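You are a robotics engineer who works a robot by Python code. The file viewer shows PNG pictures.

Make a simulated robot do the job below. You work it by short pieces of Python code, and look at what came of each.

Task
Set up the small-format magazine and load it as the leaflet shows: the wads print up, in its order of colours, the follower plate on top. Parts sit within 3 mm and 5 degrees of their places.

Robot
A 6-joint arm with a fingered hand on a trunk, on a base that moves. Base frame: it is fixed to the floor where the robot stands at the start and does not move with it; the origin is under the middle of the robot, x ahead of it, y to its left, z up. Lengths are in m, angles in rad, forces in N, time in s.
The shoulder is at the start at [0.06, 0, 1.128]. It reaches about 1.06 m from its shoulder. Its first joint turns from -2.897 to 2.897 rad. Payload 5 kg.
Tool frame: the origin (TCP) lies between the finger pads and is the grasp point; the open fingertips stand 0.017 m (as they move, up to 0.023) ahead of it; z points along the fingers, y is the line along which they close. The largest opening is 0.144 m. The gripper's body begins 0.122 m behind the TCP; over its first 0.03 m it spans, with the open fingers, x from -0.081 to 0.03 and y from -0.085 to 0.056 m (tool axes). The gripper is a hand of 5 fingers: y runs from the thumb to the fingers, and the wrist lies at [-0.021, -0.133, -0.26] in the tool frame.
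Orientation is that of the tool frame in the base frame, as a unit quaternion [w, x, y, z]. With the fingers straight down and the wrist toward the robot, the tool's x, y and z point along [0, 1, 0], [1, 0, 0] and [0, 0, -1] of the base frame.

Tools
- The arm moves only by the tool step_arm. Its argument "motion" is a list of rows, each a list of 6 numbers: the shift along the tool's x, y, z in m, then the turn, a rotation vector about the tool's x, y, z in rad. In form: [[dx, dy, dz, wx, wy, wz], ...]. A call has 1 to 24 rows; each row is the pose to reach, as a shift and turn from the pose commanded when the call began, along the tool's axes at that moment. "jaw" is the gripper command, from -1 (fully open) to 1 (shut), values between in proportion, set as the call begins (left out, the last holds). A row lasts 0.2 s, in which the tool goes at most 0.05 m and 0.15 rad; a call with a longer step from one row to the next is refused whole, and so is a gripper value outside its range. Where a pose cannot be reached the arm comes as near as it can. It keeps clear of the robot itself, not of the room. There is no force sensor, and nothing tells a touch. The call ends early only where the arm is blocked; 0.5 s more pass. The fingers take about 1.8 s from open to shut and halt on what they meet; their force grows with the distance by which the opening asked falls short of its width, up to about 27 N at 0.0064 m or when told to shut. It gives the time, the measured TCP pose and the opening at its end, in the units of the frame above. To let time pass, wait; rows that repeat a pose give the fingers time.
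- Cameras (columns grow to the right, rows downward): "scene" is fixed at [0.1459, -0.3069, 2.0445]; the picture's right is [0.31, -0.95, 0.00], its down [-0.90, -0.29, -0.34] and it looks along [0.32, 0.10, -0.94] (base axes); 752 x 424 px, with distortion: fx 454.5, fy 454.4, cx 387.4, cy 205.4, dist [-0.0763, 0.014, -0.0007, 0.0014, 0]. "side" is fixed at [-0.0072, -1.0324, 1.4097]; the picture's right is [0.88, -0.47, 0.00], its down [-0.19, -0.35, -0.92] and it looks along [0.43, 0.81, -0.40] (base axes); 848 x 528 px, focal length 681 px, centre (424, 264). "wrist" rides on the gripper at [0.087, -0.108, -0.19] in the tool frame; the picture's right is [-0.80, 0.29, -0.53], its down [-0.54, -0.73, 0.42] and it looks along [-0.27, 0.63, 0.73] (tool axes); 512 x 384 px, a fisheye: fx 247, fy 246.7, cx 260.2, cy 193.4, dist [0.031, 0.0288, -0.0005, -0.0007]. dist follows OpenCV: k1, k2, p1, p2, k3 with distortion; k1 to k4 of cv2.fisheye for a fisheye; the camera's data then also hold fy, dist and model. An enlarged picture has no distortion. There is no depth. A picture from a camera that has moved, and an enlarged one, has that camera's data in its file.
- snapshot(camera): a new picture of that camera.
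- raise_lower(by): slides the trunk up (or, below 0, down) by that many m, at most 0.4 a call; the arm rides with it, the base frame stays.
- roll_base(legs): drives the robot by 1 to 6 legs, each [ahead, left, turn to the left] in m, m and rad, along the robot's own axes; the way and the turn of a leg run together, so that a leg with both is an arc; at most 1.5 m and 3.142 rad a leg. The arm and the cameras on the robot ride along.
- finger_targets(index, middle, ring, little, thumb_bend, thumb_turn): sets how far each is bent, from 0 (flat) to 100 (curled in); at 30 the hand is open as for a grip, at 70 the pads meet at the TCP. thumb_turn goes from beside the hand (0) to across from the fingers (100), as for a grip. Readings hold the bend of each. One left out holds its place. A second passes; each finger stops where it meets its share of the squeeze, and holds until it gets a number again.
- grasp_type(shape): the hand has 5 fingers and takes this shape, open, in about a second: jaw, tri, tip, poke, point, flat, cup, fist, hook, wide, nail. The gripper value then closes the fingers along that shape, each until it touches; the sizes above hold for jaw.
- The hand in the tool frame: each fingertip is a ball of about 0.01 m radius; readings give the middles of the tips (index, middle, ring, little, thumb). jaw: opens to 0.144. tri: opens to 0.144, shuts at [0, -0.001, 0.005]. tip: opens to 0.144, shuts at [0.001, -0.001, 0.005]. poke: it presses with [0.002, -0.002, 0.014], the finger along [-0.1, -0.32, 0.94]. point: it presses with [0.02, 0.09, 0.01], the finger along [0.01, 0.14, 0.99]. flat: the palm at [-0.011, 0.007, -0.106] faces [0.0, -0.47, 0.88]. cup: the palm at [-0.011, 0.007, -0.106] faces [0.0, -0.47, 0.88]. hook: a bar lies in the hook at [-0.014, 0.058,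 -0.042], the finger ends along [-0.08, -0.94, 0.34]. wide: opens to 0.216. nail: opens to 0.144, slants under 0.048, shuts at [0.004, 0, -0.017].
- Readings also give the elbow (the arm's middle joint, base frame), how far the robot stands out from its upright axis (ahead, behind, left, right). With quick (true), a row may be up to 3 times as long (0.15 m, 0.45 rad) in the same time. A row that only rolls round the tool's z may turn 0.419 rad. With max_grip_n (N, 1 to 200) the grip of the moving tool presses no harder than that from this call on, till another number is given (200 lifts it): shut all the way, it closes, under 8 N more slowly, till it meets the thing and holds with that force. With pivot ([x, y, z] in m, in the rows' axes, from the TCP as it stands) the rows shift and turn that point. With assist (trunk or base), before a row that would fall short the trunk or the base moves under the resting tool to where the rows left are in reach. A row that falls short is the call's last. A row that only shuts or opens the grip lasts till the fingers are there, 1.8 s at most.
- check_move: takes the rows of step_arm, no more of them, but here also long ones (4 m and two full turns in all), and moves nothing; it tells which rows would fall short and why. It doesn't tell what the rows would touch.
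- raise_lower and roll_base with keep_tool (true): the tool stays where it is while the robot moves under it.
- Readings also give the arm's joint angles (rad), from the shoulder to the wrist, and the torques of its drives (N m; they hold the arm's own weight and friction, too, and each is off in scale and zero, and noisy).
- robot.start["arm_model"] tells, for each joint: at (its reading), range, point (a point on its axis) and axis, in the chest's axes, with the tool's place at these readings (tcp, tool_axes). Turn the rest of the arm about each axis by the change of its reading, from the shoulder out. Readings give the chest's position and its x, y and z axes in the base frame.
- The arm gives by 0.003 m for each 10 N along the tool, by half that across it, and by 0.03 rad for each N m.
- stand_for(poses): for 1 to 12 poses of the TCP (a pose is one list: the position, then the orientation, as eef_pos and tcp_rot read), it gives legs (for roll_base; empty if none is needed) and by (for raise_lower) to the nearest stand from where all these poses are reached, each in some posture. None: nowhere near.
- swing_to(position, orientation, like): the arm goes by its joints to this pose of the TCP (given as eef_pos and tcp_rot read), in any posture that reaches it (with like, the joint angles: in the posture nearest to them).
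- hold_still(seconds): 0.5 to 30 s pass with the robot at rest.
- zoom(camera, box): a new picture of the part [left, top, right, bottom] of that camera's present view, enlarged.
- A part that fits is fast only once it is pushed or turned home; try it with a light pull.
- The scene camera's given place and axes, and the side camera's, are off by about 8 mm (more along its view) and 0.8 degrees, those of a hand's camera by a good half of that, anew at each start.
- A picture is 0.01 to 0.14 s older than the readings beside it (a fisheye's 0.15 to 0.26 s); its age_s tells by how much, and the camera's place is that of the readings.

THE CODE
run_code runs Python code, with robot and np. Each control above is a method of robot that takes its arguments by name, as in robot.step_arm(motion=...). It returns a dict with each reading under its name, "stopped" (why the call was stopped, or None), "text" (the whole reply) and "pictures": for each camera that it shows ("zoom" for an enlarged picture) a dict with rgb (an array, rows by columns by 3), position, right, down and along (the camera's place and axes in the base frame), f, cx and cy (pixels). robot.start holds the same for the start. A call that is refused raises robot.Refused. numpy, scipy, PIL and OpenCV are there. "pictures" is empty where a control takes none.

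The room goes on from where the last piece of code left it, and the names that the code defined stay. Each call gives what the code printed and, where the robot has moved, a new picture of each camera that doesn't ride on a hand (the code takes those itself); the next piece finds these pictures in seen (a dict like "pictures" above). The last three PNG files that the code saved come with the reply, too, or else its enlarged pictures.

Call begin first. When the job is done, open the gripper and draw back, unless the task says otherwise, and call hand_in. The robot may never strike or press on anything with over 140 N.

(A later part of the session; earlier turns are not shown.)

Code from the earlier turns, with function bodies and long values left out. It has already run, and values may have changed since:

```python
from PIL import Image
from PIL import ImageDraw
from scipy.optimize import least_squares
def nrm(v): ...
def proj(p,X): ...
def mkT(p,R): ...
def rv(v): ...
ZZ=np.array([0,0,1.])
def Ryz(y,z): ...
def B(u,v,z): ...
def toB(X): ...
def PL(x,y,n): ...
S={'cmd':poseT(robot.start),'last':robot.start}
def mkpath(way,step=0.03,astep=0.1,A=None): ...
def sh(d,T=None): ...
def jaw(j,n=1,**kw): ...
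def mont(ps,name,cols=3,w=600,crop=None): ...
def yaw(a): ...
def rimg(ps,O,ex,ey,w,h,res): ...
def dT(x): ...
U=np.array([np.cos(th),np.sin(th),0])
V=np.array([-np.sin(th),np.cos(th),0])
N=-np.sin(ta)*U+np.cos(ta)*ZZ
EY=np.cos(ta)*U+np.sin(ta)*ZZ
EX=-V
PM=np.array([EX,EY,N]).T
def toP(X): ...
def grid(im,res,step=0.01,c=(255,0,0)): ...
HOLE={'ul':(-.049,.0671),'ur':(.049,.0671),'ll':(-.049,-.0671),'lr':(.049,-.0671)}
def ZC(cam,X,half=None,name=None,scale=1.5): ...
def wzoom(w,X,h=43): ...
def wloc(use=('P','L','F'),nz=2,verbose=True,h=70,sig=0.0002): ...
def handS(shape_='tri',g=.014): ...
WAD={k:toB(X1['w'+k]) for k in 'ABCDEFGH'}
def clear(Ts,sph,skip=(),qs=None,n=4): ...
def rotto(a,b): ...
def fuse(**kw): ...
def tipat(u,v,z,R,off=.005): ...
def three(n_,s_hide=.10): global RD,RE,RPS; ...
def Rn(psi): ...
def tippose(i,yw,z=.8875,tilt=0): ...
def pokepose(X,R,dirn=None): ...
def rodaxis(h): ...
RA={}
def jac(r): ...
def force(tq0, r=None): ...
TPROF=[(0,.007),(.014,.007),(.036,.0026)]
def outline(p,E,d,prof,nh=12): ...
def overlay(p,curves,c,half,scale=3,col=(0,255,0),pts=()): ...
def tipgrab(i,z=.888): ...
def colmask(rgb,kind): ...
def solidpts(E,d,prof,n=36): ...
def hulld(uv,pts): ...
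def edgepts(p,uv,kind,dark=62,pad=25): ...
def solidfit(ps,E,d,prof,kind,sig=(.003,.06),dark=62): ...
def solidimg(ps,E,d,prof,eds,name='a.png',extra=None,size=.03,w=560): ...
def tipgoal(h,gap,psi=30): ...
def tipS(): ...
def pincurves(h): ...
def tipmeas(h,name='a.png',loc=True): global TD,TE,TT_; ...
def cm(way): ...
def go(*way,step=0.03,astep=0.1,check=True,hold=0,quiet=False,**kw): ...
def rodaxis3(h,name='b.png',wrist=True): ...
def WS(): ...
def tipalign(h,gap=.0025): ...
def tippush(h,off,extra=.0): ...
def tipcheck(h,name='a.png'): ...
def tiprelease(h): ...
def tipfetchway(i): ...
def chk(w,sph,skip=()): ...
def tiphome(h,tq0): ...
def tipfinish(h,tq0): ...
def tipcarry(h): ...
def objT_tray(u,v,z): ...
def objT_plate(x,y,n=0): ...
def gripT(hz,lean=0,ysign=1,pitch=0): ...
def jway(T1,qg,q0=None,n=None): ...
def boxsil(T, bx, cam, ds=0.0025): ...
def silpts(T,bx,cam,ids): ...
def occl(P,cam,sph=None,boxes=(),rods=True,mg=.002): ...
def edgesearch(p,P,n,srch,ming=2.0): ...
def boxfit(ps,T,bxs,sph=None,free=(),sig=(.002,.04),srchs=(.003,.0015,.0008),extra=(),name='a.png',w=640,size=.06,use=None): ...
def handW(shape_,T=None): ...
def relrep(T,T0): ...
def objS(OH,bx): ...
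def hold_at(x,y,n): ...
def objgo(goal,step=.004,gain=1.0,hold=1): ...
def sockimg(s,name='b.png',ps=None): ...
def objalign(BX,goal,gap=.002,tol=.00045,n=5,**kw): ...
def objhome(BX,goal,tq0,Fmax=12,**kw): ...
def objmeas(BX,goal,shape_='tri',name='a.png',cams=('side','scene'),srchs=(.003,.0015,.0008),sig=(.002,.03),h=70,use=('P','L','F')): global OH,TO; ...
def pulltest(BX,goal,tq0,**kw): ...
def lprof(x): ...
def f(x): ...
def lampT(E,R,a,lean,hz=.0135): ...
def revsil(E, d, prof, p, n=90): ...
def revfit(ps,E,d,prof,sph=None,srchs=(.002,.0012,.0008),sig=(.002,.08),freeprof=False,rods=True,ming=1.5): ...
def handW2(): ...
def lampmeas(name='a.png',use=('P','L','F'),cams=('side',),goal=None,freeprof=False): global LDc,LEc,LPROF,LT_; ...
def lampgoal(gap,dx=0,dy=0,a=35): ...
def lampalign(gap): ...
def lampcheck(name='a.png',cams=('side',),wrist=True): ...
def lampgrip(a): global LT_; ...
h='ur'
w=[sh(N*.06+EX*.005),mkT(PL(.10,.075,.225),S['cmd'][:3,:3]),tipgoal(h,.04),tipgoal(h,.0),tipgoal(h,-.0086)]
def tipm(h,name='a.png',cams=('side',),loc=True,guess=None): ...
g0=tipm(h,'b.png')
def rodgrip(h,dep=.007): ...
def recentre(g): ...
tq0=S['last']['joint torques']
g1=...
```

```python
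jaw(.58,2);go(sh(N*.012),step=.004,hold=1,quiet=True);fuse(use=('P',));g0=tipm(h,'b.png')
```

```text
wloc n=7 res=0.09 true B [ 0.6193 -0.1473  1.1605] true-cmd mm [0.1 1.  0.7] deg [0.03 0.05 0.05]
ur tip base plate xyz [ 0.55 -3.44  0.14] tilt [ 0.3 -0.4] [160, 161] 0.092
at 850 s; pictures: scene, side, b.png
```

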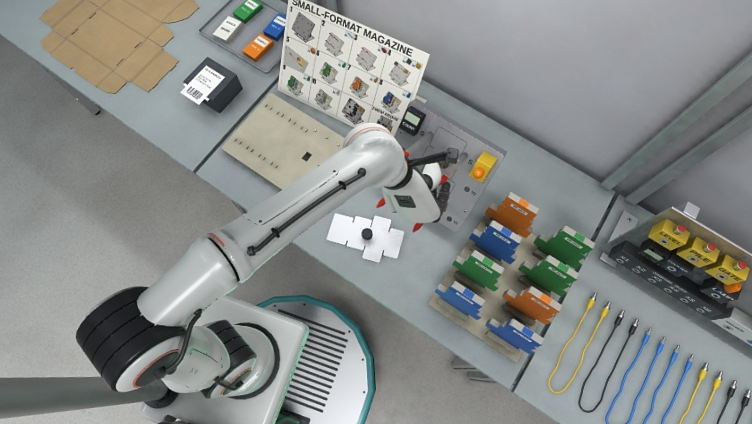

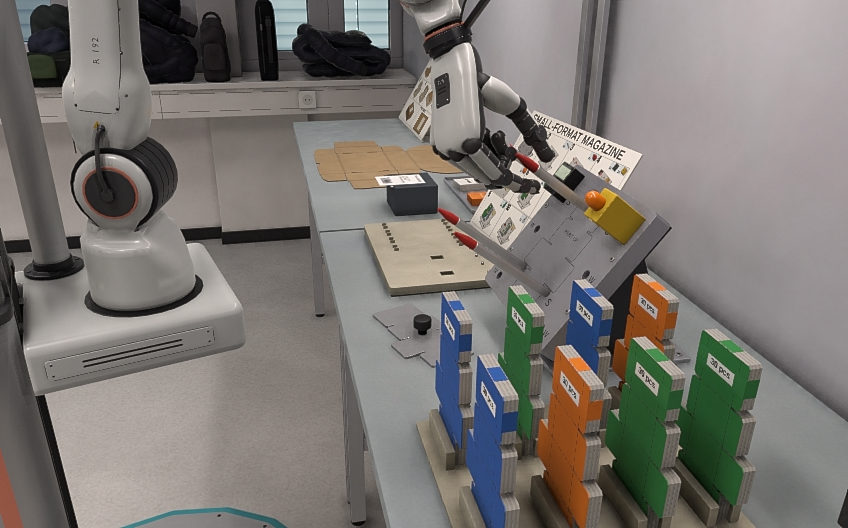

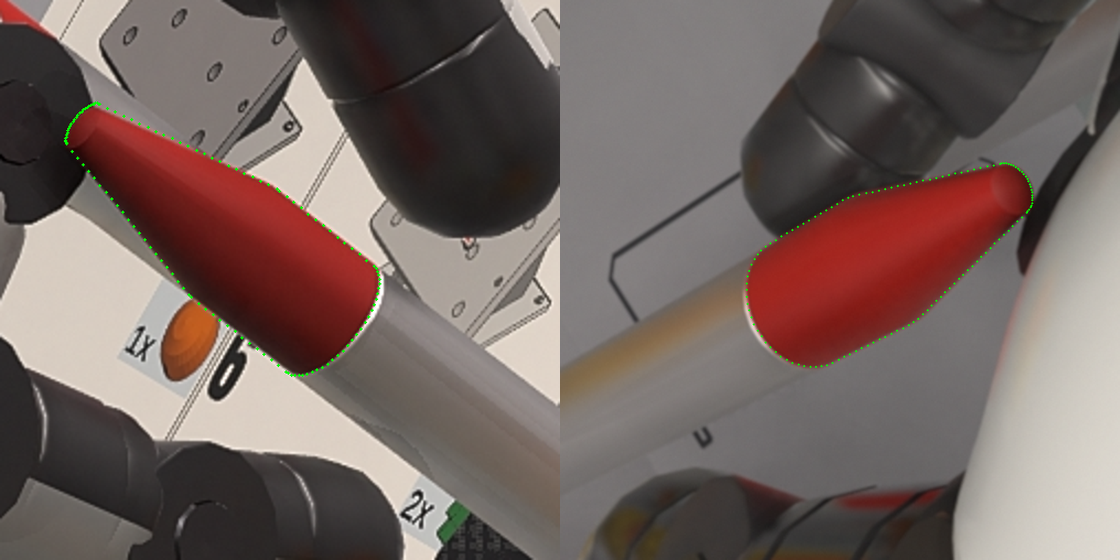

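```python
def rodT(E,d,psi,dep=.007):
    R=Rn(psi);R=rotto(R@np.array([0,0,-1.]),d)@R;return mkT(E-d*dep-R@np.array([.0008,-.0015,.0053]),R)
E,d=g0;En=PL(*HOLE[h],.145)
chk([rodT(E,d,p_) for p_ in (55,80,105)]+[rodT(E,d,p_) for p_ in (80,55,30,10)],handS('tip',.028),('Tur','Rur'))
go(*[rodT(E,d,p_,.004) for p_ in (45,60,75,90,105)],astep=.1,hold=1,quiet=True);fuse(use=('P','L'));go(rodT(E,d,105),step=.002,hold=1,quiet=True)
r=jaw(1,2,max_grip_n=7);print(r['opening'],r['fingertips'][0],r['fingertips'][4]);g1=tipm(h,'b.png',guess=g0);tq0=S['last']['joint torques']
go(sh(recentre(g1)*.8-N*.001),step=.001,hold=1,quiet=True);g1=tipm(h,'b.png',guess=g1);print('F',(force(tq0)@PM).round(1))
```

```text
reach True 54 54 [ 0.55  0.    0.    1.82 -0.36  1.21  2.41] min|q6| 0.6 max|q6| 1.21 min q4 1.82
    ('Tul', np.float64(30.3), 18, [0.0, -0.053, -0.047])
    ('Rul', np.float64(37.0), 18, [0.0, -0.047, -0.028])
    ('Tlr', np.float64(42.9), 40, [-0.063, 0.048, -0.064])
    ('lampP', np.float64(44.2), 23, [0.001, 0.024, 0.006])
q2min -0.21 q7 2.4 3.0
wloc n=14 res=0.07 true B [ 0.6159 -0.1519  1.16  ] true-cmd mm [ 0.6  0.2 -0.5] deg [0.27 0.08 0.18]
0.0089 [0.0009, 0.0128, 0.0057] [-0.0003, -0.0179, 0.0043]
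ur tip base plate xyz [ 0.54 -3.09  0.18] tilt [-1.  -0.6] [11, 147] 0.058
ur tip base plate xyz [ 0.13 -0.53  1.28] tilt [ 0.7 -2.3] [9, 112] 0.145
F [-0.8  0.7 -1.2]
at 860 s; pictures: scene, side, b.png
```

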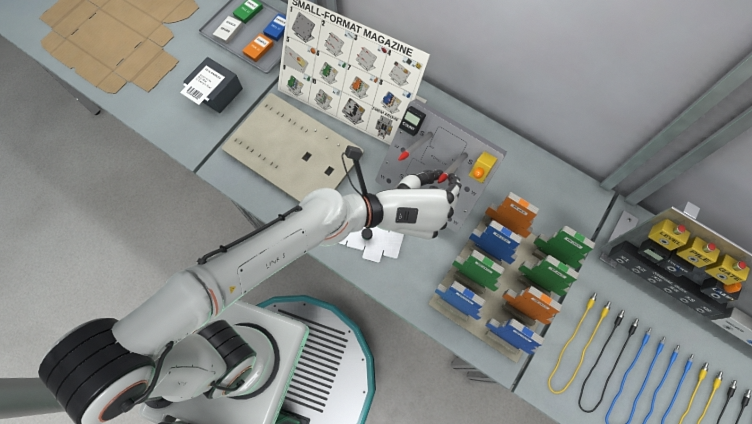

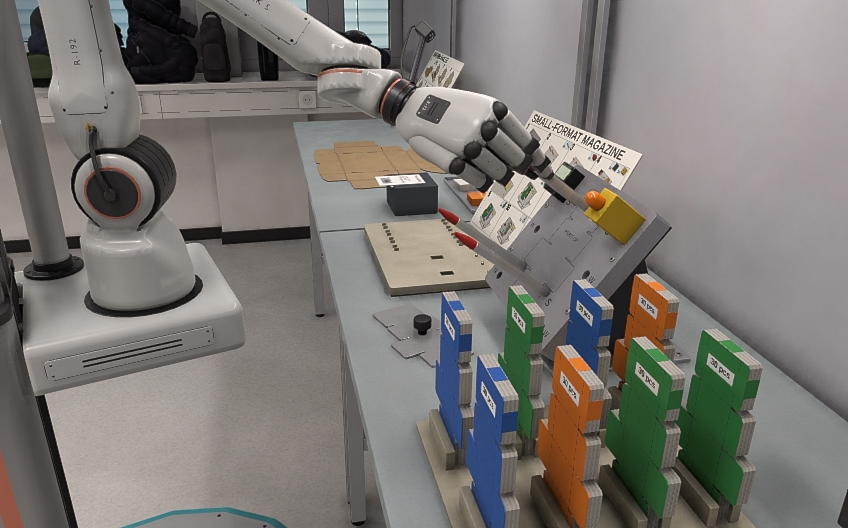

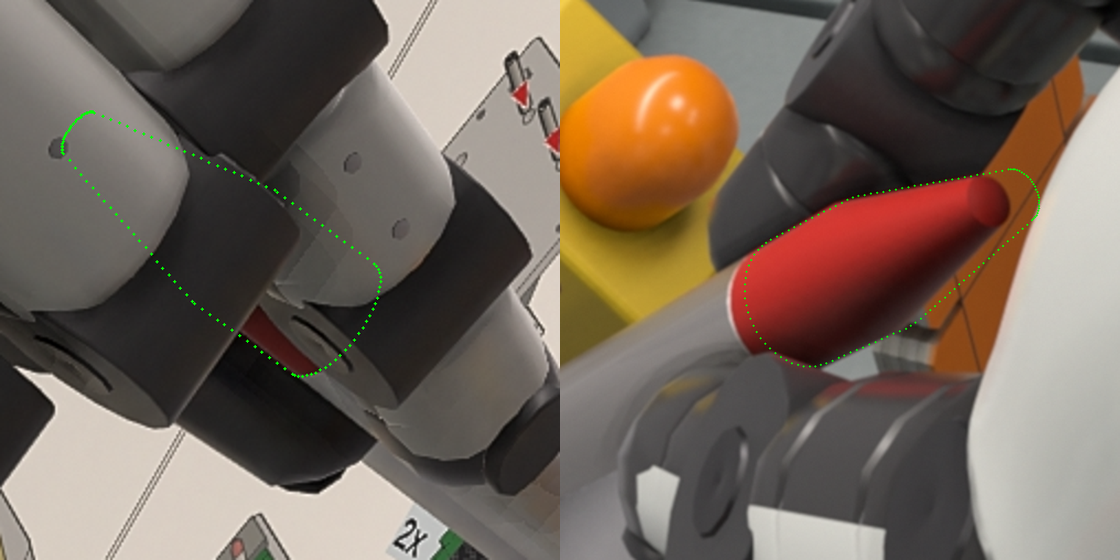

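```python
go(sh(-N*.001),step=.001,quiet=True)
def rotabout(T,P,ax,ang):
    R=rv(ax*ang);return mkT(P+R@(T[:3,3]-P),R@T[:3,:3])
C0_=S['cmd'].copy();Pax=C0_[:3,3]+C0_[:3,:3]@np.array([.0006,-.002,.005])
for k in range(1,4):
    go(*[rotabout(C0_,Pax,N,-np.radians(30*(k-1)+j*5)) for j in range(1,7)],astep=.09,hold=1,quiet=True);r=S['last']
    g1=tipm(h,'b.png',guess=(En,N),cams=('side','scene'));print(k,r['opening'],np.round(r['joint torques'],2),np.round(r['joint angles'],2))
    e=recentre(g1)
    if np.linalg.norm(e)>.0015: C0_=sh(e*.7,C0_);Pax=Pax+e*.7
tq0=S['last']['joint torques']
for k in range(5):
    go(sh(N*.001),step=.001,hold=1,quiet=True);F=force(tq0)@PM;print('F',F.round(1));g1=tipm(h,guess=g1)
    if F[2]>6 or toP(g1[0])[2]>.1462: break
```

```text
ur tip base plate xyz [-0.74 -0.35  0.39] tilt [-0.4  1. ] [25, 147, 152] 0.091
1 0.0089 [ -0.14 -13.37  -0.33 -14.4   -2.46  -1.51   0.12] [ 0.36 -0.16  0.    2.21 -1.3   0.75  2.64]
ur tip base plate xyz [ 1.04 -0.91  0.4 ] tilt [1.2 0.3] [145, 156, 158] 0.194
2 0.0094 [ -0.91 -16.28  -0.56 -14.29  -1.87  -1.98   0.2 ] [ 0.4  -0.09  0.    2.01 -0.8   0.95  2.49]
ur tip base plate xyz [-1.98 -1.96 -2.27] tilt [-0.6 -0.9] [141, 21, 50] 0.141
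3 0.0107 [  0.48 -19.19  -0.45 -13.97  -0.63  -1.37   0.26] [ 0.51 -0.01  0.    1.84 -0.44  1.18  2.45]
F [ 0.3 -0.9  2.5]
ur tip base plate xyz [-2.74 -1.56 -2.6 ] tilt [-0.3 -0.8] [139, 49] 0.128
F [ 0.8 -0.2  1.2]
ur tip base plate xyz [-2.89 -0.97 -0.78] tilt [-0.2 -0.5] [143, 49] 0.093
F [0.7 0.5 2.1]
ur tip base plate xyz [-5.37 -1.36 -1.54] tilt [ 2.6 -0.6] [140, 82] 0.103
F [0.4 0.  1.4]
ur tip base plate xyz [-6.57 -1.43 -1.72] tilt [ 1.3 -0.6] [138, 60] 0.064
F [0.5 0.1 0.9]
ur tip base plate xyz [-6.51 -0.76 -0.37] tilt [ 1.3 -0.4] [137, 63] 0.067
at 872 s; pictures: scene, side, b.png, a.png
```

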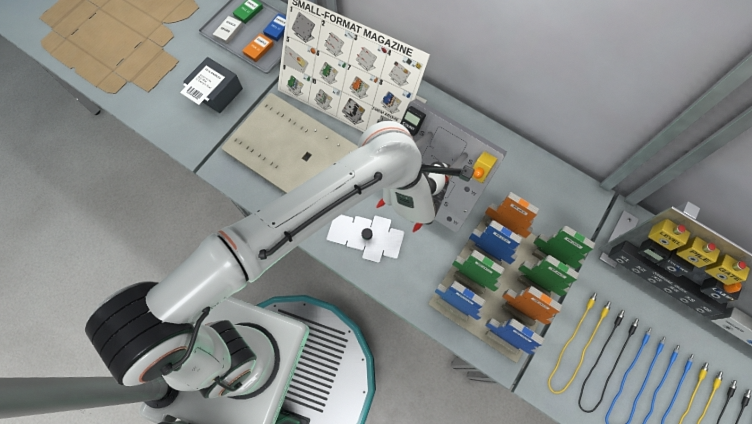

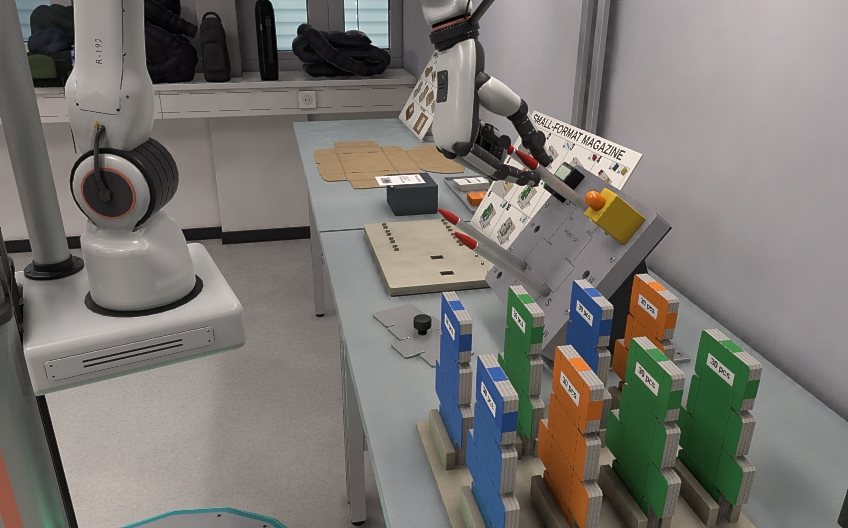

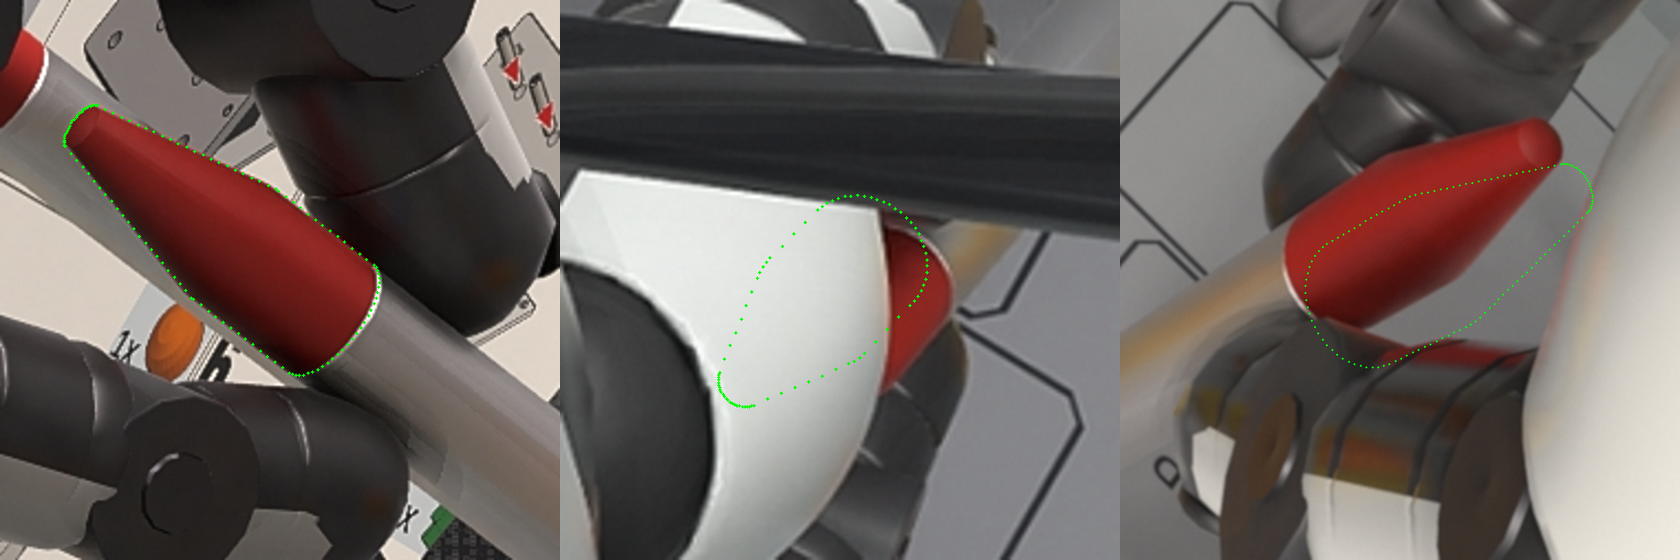

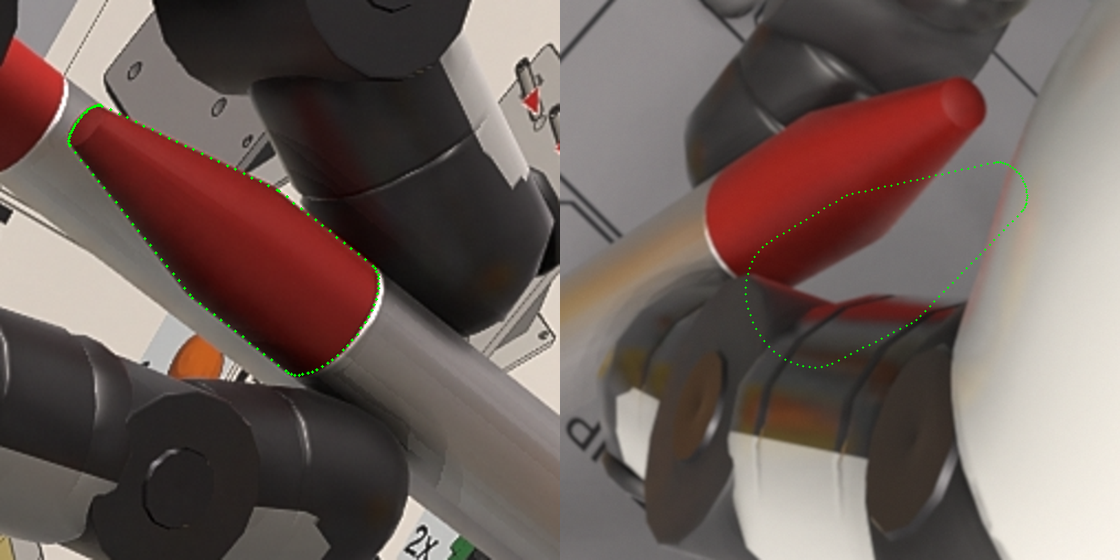

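```python
def tipm2(h,name='a.png',n0=0.):
    wloc(use=('P',),verbose=False);E=PL(*HOLE[h],.145+n0);ps=[ZC('side',E+N*.01),wzoom(S['w'],E+N*.012,43)];best=None;hw=handW2()
    for dx in (-.003,0,.003):
        for dy in (-.003,0,.003):
            E2,d2,pr,eds,res=revfit(ps,E+EX*dx+EY*dy,N,TPROF,hw,rods=False,srchs=(.002,.001),sig=(.003,.02));sc=min(len(e[1]) for e in eds)/(1+3*res)
            if best is None or sc>best[0]: best=(sc,E2,d2,pr,eds,res)
    _,E,d,pr,eds,res=best
    print(h,'tip base plate xyz',((toP(E)-np.r_[HOLE[h],.145])*1000).round(2),'tilt',np.degrees((d@PM)[:2]).round(1),[len(e[1]) for e in eds],round(res,3))
    solidimg(ps,E,d,pr,eds,name);return E,d
g1=tipm2(h,'b.png',.003)
dn_=toP(g1[0])[2]-.145
go(sh(recentre(g1)*.6-N*(dn_+.002)),step=.001,hold=1,quiet=True);print('F',(force(tq0)@PM).round(1))
jaw(.58,2);go(sh(N*.012),step=.004,hold=1,quiet=True);fuse(use=('P',));g0=tipm(h)
```

```text
ur tip base plate xyz [ 2.67 -1.15  4.17] tilt [1.5 0.3] [151, 150] 0.098
F [-0.1  0.3 -3.2]
wloc n=8 res=0.08 true B [ 0.6092 -0.1474  1.1649] true-cmd mm [-2.2  0.5 -0.1] deg [-0.51  0.11 -0.07]
ur tip base plate xyz [ 0.65 -3.27  0.13] tilt [ 1.  -0.4] [160, 160] 0.081
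at 878 s; pictures: scene, side, b.png, a.png
```

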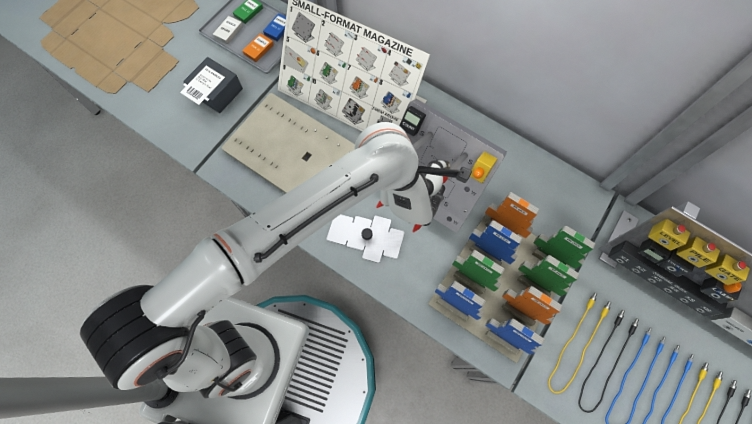

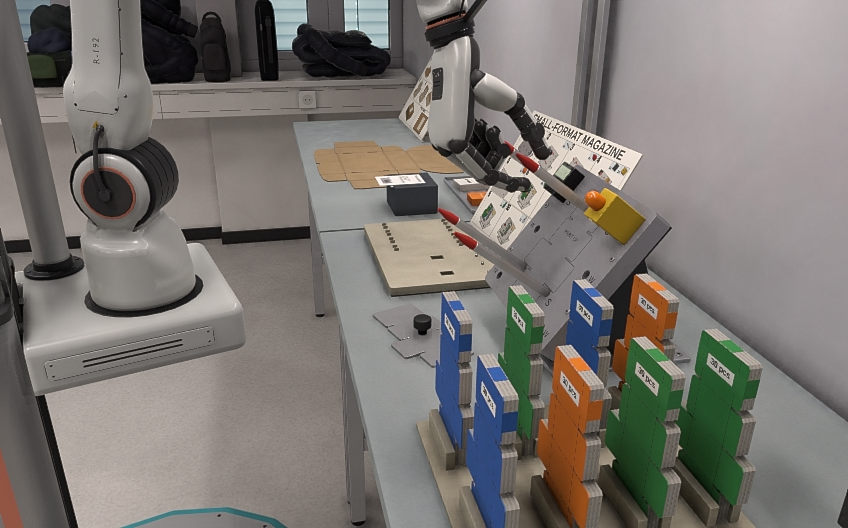

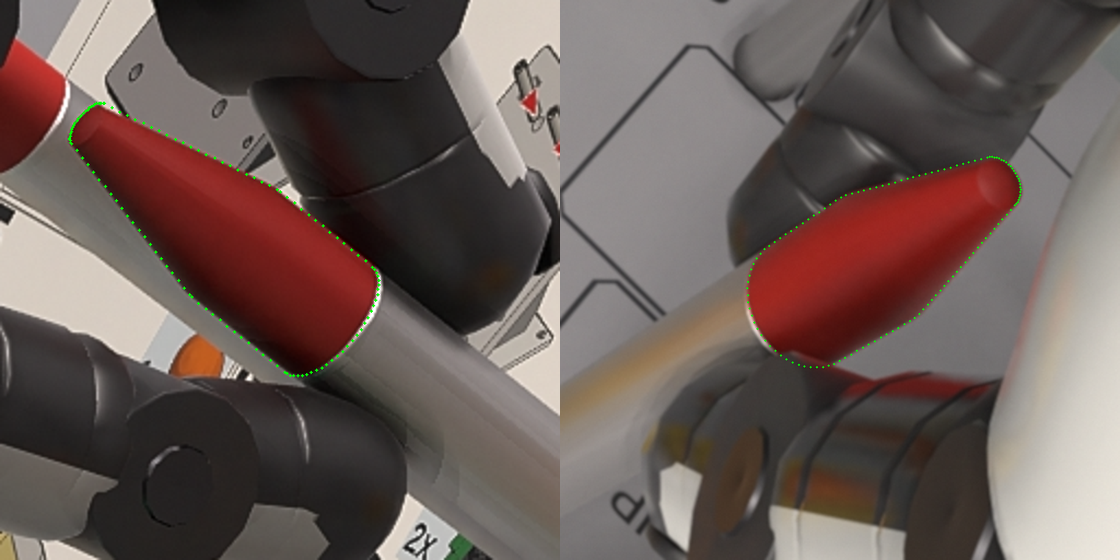

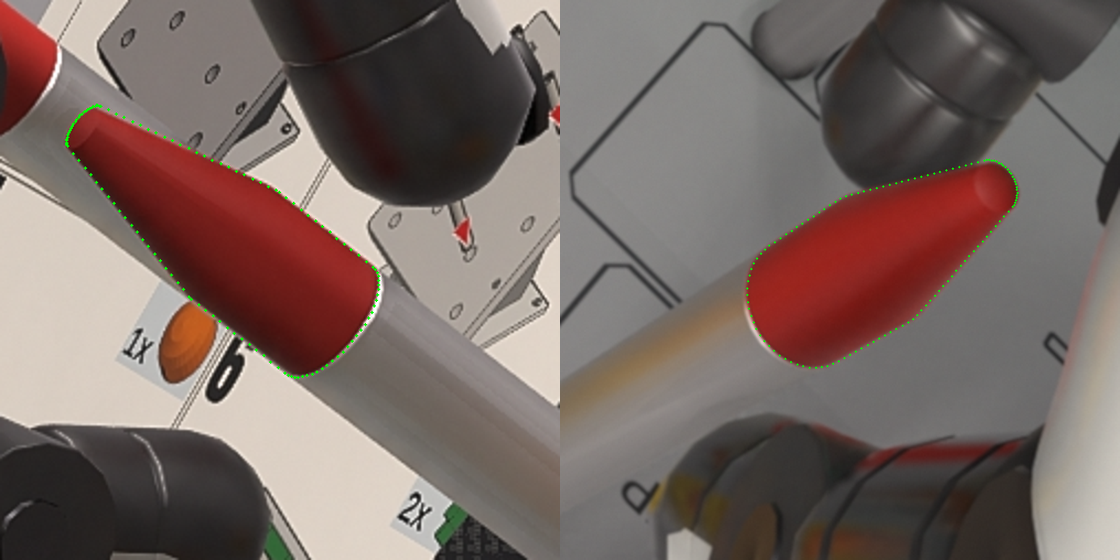

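```python
go(sh(N*.045),step=.01,quiet=True)
w=[sh(N*.03),mkT(B(.50,.04,1.25),yaw(-80)@Ryz(U,-ZZ))]
chk(w,handS('tip',.03));go(*w,astep=.13)
ps=[ZC('scene',PL(0,y_,0)) for y_ in (-.05,.05)]
im=rimg(ps,PL(0,0,0),EX,EY,.18,.24,.00015);Image.fromarray(grid(im,.00015,.01)).save('a.png')
print(WAD)
```

```text
reach True 31 31 [-0.09 -0.07  0.    1.67 -1.32  2.04  1.05] min|q6| 1.3 max|q6| 2.04 min q4 1.67
    ('Tur', np.float64(21.6), 0, [0.001, 0.025, 0.006])
    ('Rur', np.float64(43.7), 0, [0.001, 0.025, 0.006])
    ('Tul', np.float64(53.1), 11, [0.0, -0.025, 0.004])
    ('Rul', np.float64(76.5), 10, [0.0, -0.025, 0.004])
q2min -0.21 q7 1.05 2.35
 B [0.502  0.0395 1.2498] err mm [ 2.  -0.5 -0.2] deg [ 0.25 -0.06 -0.45] open 0.0314 q [-0.09 -0.07  0.    1.67 -1.31  2.04  1.06] stop None
{'A': array([ 0.4612, -0.3263,  1.0549]), 'B': array([ 0.5454, -0.3256,  1.0544]), 'C': array([ 0.6306, -0.326 ,  1.0542]), 'D': array([ 0.7151, -0.3261,  1.0543]), 'E': array([ 0.4616, -0.4724,  1.0537]), 'F': array([ 0.5447, -0.4737,  1.0543]), 'G': array([ 0.6299, -0.4736,  1.0541]), 'H': array([ 0.7153, -0.4736,  1.0541])}
at 883 s; pictures: scene, side, a.png
```

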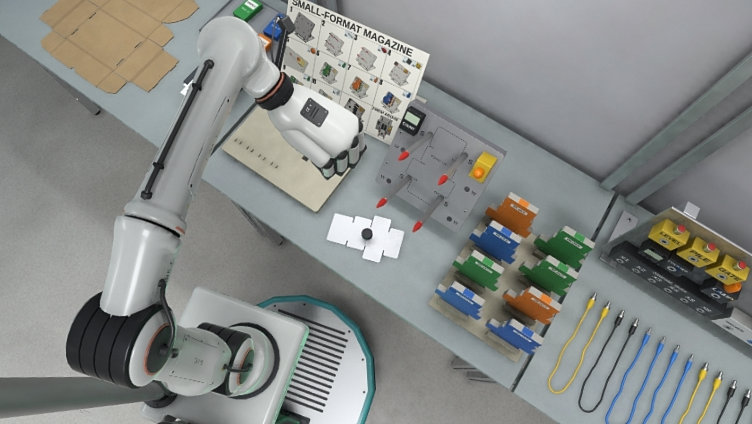

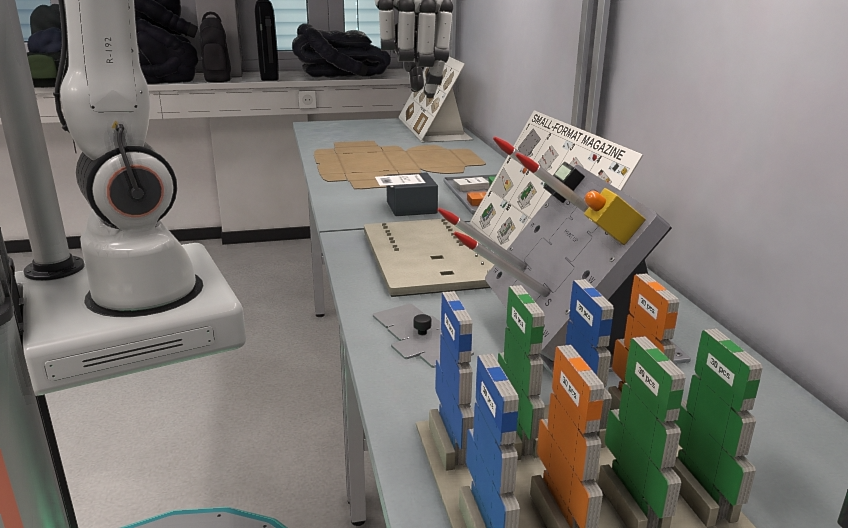

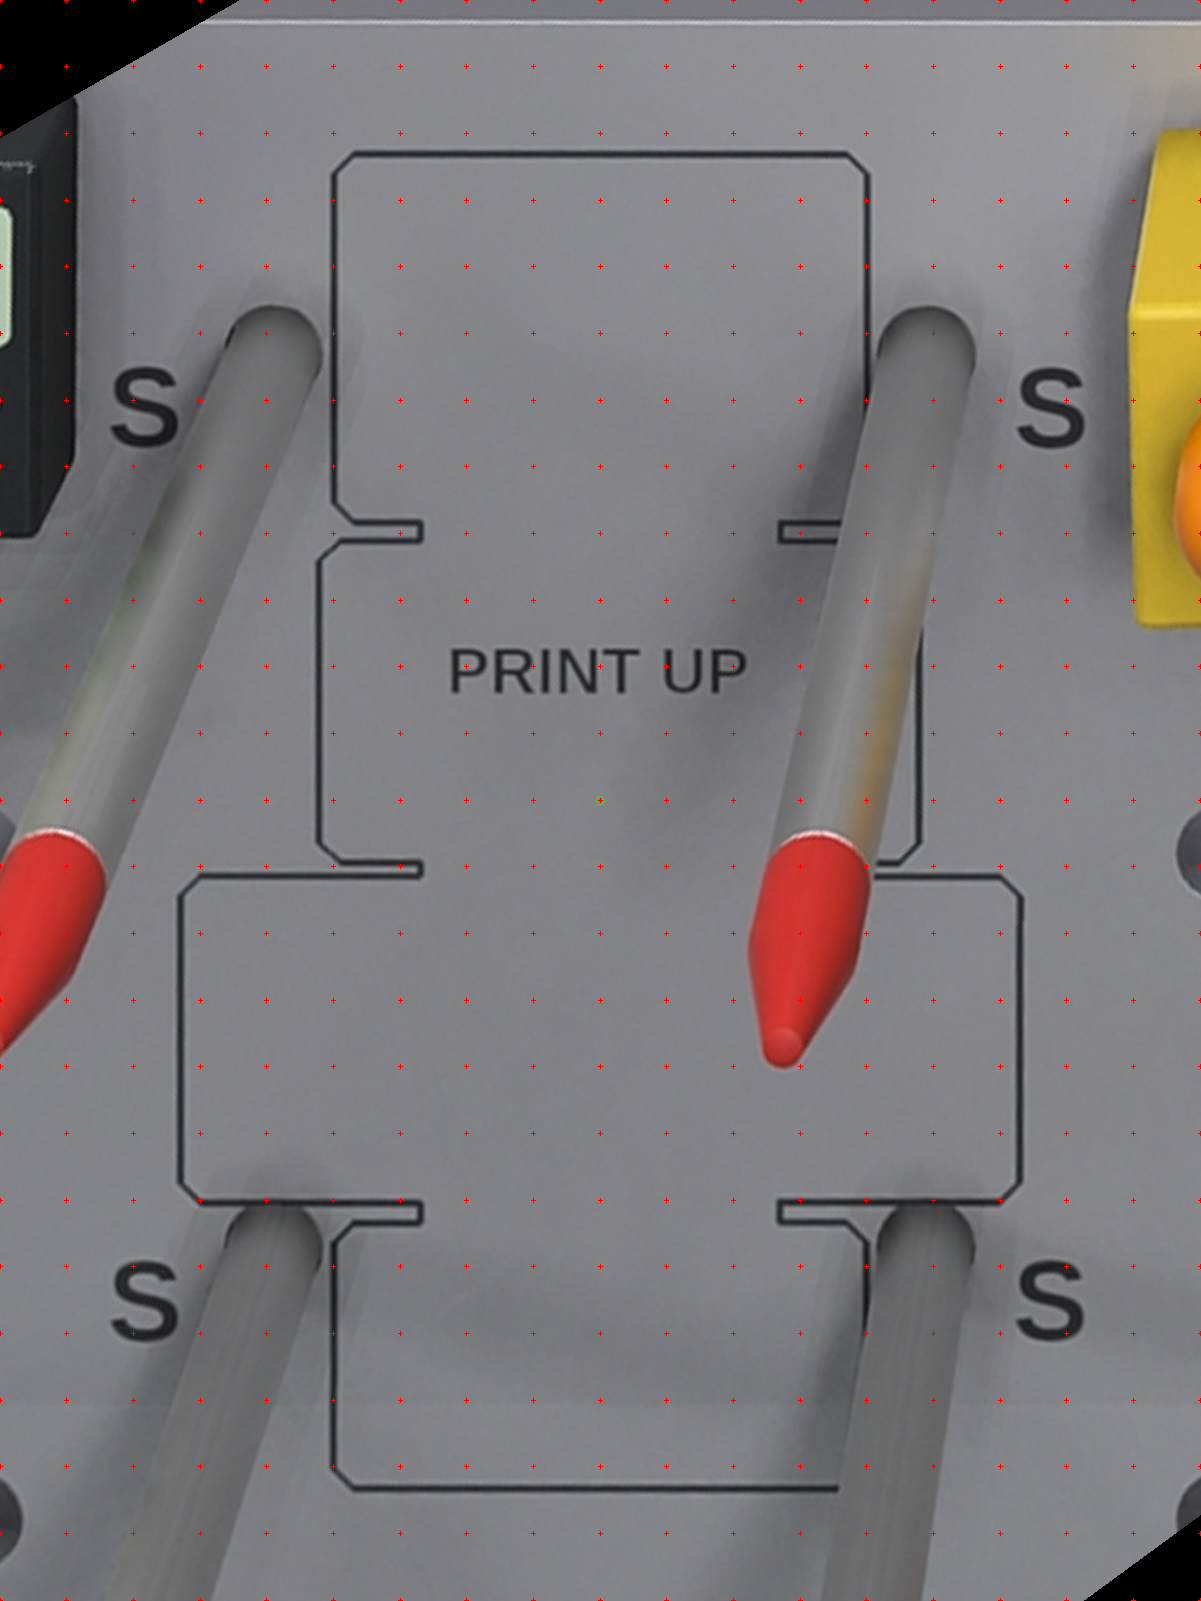

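```python
WT=.0165
OUT=np.array([(-37,97),(37,97),(40,94),(40,44.8),(37,41.8),(26.8,41.8),(26.8,38.9),(44.8,38.9),(47.8,35.9),(47.8,-6.2),(44.8,-9.2),(26.8,-9.2),(26.8,-11.3),(59.9,-11.3),(62.9,-14.3),(62.9,-57.2),(59.9,-60.2),(26.8,-60.2),(26.8,-63.2),(37,-63.2),(40,-66.2),(40,-100.3),(37,-103.3),
 (-37,-103.3),(-40,-100.3),(-40,-66.2),(-37,-63.2),(-26.8,-63.2),(-26.8,-60.2),(-59.9,-60.2),(-62.9,-57.2),(-62.9,-14.3),(-59.9,-11.3),(-26.8,-11.3),(-26.8,-9.2),(-39.2,-9.2),(-42.2,-6.2),(-42.2,35.9),(-39.2,38.9),(-26.8,38.9),(-26.8,41.8),(-37,41.8),(-40,44.8),(-40,94)])/1000
SEG=[((-37,97),(37,97)),((40,94),(40,45)),((47.8,36),(47.8,-6)),((49,-11.3),(60,-11.3)),((62.9,-14.3),(62.9,-57)),((60,-60.2),(42,-60.2)),((40,-66),(40,-100)),((37,-103.3),(-37,-103.3)),((-40,-100),(-40,-66)),((-42,-60.2),(-60,-60.2)),((-62.9,-57),(-62.9,-14.3)),((-60,-11.3),(-44,-11.3)),((-42.2,-6),(-42.2,36)),((-40,45),(-40,94))]
def segpts(ds=.003):
    P=[];E=[]
    for a,b in SEG:
        a=np.array(a)/1000;b=np.array(b)/1000;n=max(2,int(np.linalg.norm(b-a)/ds))
        for t in (np.arange(n)+.5)/n: P.append(a+(b-a)*t);E.append(nrm(b-a))
    P=np.array(P);E=np.array(E);return P,np.c_[E,np.zeros(len(E))],np.c_[-E[:,1],E[:,0],np.zeros(len(E))]
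SP,SE,SN=segpts()
def wboxes(T,t=None):
    t=t or WT
    return [(T,(0,.0694,0,t,.040,.0276,0)),(T,(.0028,.0148,0,t,.045,.024,0)),(T,(0,-.0358,0,t,.0629,.0245,0)),(T,(0,-.0833,0,t,.04,.02,0))]
def occl2(P,cam,boxes,mg=.0015):
    bad=np.zeros(len(P),bool);D=P-cam;L=np.linalg.norm(D,axis=1);D=D/L[:,None]
    for T,bx in boxes:
        cx,cy,z0,z1,hx,hy,r=bx;o=T[:3,:3].T@(cam-T[:3,3]);d=D@T[:3,:3]
        lo=(np.array([cx-hx,cy-hy,z0])-mg-o)/d;hi=(np.array([cx+hx,cy+hy,z1])+mg-o)/d
        t0=np.minimum(lo,hi).max(1);t1=np.maximum(lo,hi).min(1);bad|=(t0<t1)&(t0<L-.004)&(t0>0)
    return bad
def prismfit(ps,T,t=None,sph=None,others=(),srchs=(.004,.002,.001),sig=(.004,.05),freet=False,name=None,rear=True,w=640,ming=2.5,crop=.125):
    t0=t or WT;T0=T.copy();x=np.zeros(7)
    def pts(T,t,idx,zz):
        P=np.c_[SP[idx],zz*t]@T[:3,:3].T+T[:3,3];return P,SE[idx]@T[:3,:3].T
    for sr in srchs:
        T=T0@dT(x[:6]);t=t0+x[6];obs=[]
        for ip,p in enumerate(ps):
            cam=np.array(p['position']);co=T[:3,:3].T@(cam-T[:3,3]);k=np.arange(len(SP));sv=((co[:2]-SP)*SN[:,:2]).sum(1)>0
            near=1. if co[2]>t/2 else 0.
            idx=np.r_[k,k[sv]] if rear else k;zz=np.r_[np.full(len(k),near),np.full(len(idx)-len(k),1-near)]
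            P,E=pts(T,t,idx,zz);n=np.cross(E,P-cam);n/=np.linalg.norm(n,axis=1,keepdims=True)
            Q,ok=edgesearch(p,P,n,sr,ming);ok&=~occl(P,cam,sph)&~occl2(P,cam,list(others))&~occl2(P,cam,wboxes(T,t),-.001)
            if ok.sum(): obs.append((ip,idx[ok],zz[ok],Q[ok],n[ok]))
        def f(x):
            T=T0@dT(x[:6]);r=[]
            for ip,idx,zz,Q,n in obs:
                P,E=pts(T,t0+x[6],idx,zz);r.append(((Q-P)*n).sum(1)/.0004)
            return np.concatenate(r+[x[:3]/sig[0],x[3:6]/sig[1],[x[6]/(.002 if freet else 1e-6)]])
        s=least_squares(f,x,loss='cauchy',f_scale=max(.7,sr/.0016),x_scale=[.001]*3+[.02]*3+[.001 if freet else 1e-6]);x=s.x
    T=T0@dT(x[:6]);t=t0+x[6];res=np.median(np.abs(s.fun[:-7]))*.4
    if name:
        ims=[]
        for ip,p in enumerate(ps):
            im=Image.fromarray(p['rgb']);sc=1.5;im=im.resize((int(im.width*sc),int(im.height*sc)),Image.BICUBIC);dr=ImageDraw.Draw(im)
            for u in proj(p,pts(T,t,np.arange(len(SP)),np.ones(len(SP)))[0])*sc: dr.ellipse([u[0]-1,u[1]-1,u[0]+1,u[1]+1],fill=(255,255,0))
            for o in obs:
                if o[0]==ip:
                    for u in proj(p,o[3])*sc: dr.ellipse([u[0]-1,u[1]-1,u[0]+1,u[1]+1],fill=(255,0,255))
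            ims.append(np.array(im))
        mont(ims,name,len(ims),w)
    return T,t,res,[(o[0],len(o[1])) for o in obs]
RW=np.c_[-V,ZZ,-U]
WTs={k:mkT(B(*WAD[k])-RW@np.array([0,.097,WT/2]),RW) for k in WAD}
WF={}
for k in 'ABCDEFGH':
    c=WTs[k][:3,3]+ZZ*.02;ps=[ZC('side',c,half=130),ZC('scene',c,half=63)]
    oth=[b for j in WTs if j!=k for b in wboxes(WTs[j])]
    T,t,res,cnt=prismfit(ps,WTs[k],others=oth,freet=True,name={'B':'a.png','E':'b.png'}.get(k),w=950);WF[k]=T
    print(k,relrep(T,WTs[k]),round(t,4),round(res,2),cnt,'top',toB(T[:3,3]+T[:3,:3]@np.array([0,.097,t/2])).round(4))
```

```text
A mm [-0.68 -0.71  1.94] deg [ 0.05 -0.06 -0.06] 0.0151 0.08 [(0, 179), (1, 200)] top [ 0.4599 -0.3257  1.0542]
B mm [ 0.12 -0.21  1.13] deg [ 0.06 -0.08 -0.08] 0.0151 0.1 [(0, 154), (1, 202)] top [ 0.5449 -0.3258  1.0542]
C mm [-0.25 -0.17  1.21] deg [ 0.08 -0.04 -0.04] 0.0152 0.08 [(0, 127), (1, 198)] top [ 0.6299 -0.3258  1.0541]
D mm [-0.47 -0.18  0.92] deg [ 0.15  0.1  -0.08] 0.015 0.1 [(0, 134), (1, 185)] top [ 0.7147 -0.3258  1.0541]
E mm [1.09 0.5  2.33] deg [ 0.04 -0.04 -0.08] 0.0151 0.08 [(0, 164), (1, 200)] top [ 0.4599 -0.4736  1.0542]
F mm [-0.23 -0.35  0.33] deg [ 0.06 -0.02 -0.03] 0.0151 0.09 [(0, 168), (1, 196)] top [ 0.5449 -0.4735  1.054 ]
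G mm [-0.05 -0.07  0.67] deg [ 0.08 -0.02 -0.03] 0.0151 0.09 [(0, 175), (1, 192)] top [ 0.6298 -0.4736  1.054 ]
H mm [ 0.02 -0.16  1.18] deg [ 0.1  -0.03 -0.01] 0.015 0.09 [(0, 149), (1, 181)] top [ 0.7147 -0.4737  1.0539]
at 883 s; pictures: a.png, b.png
```

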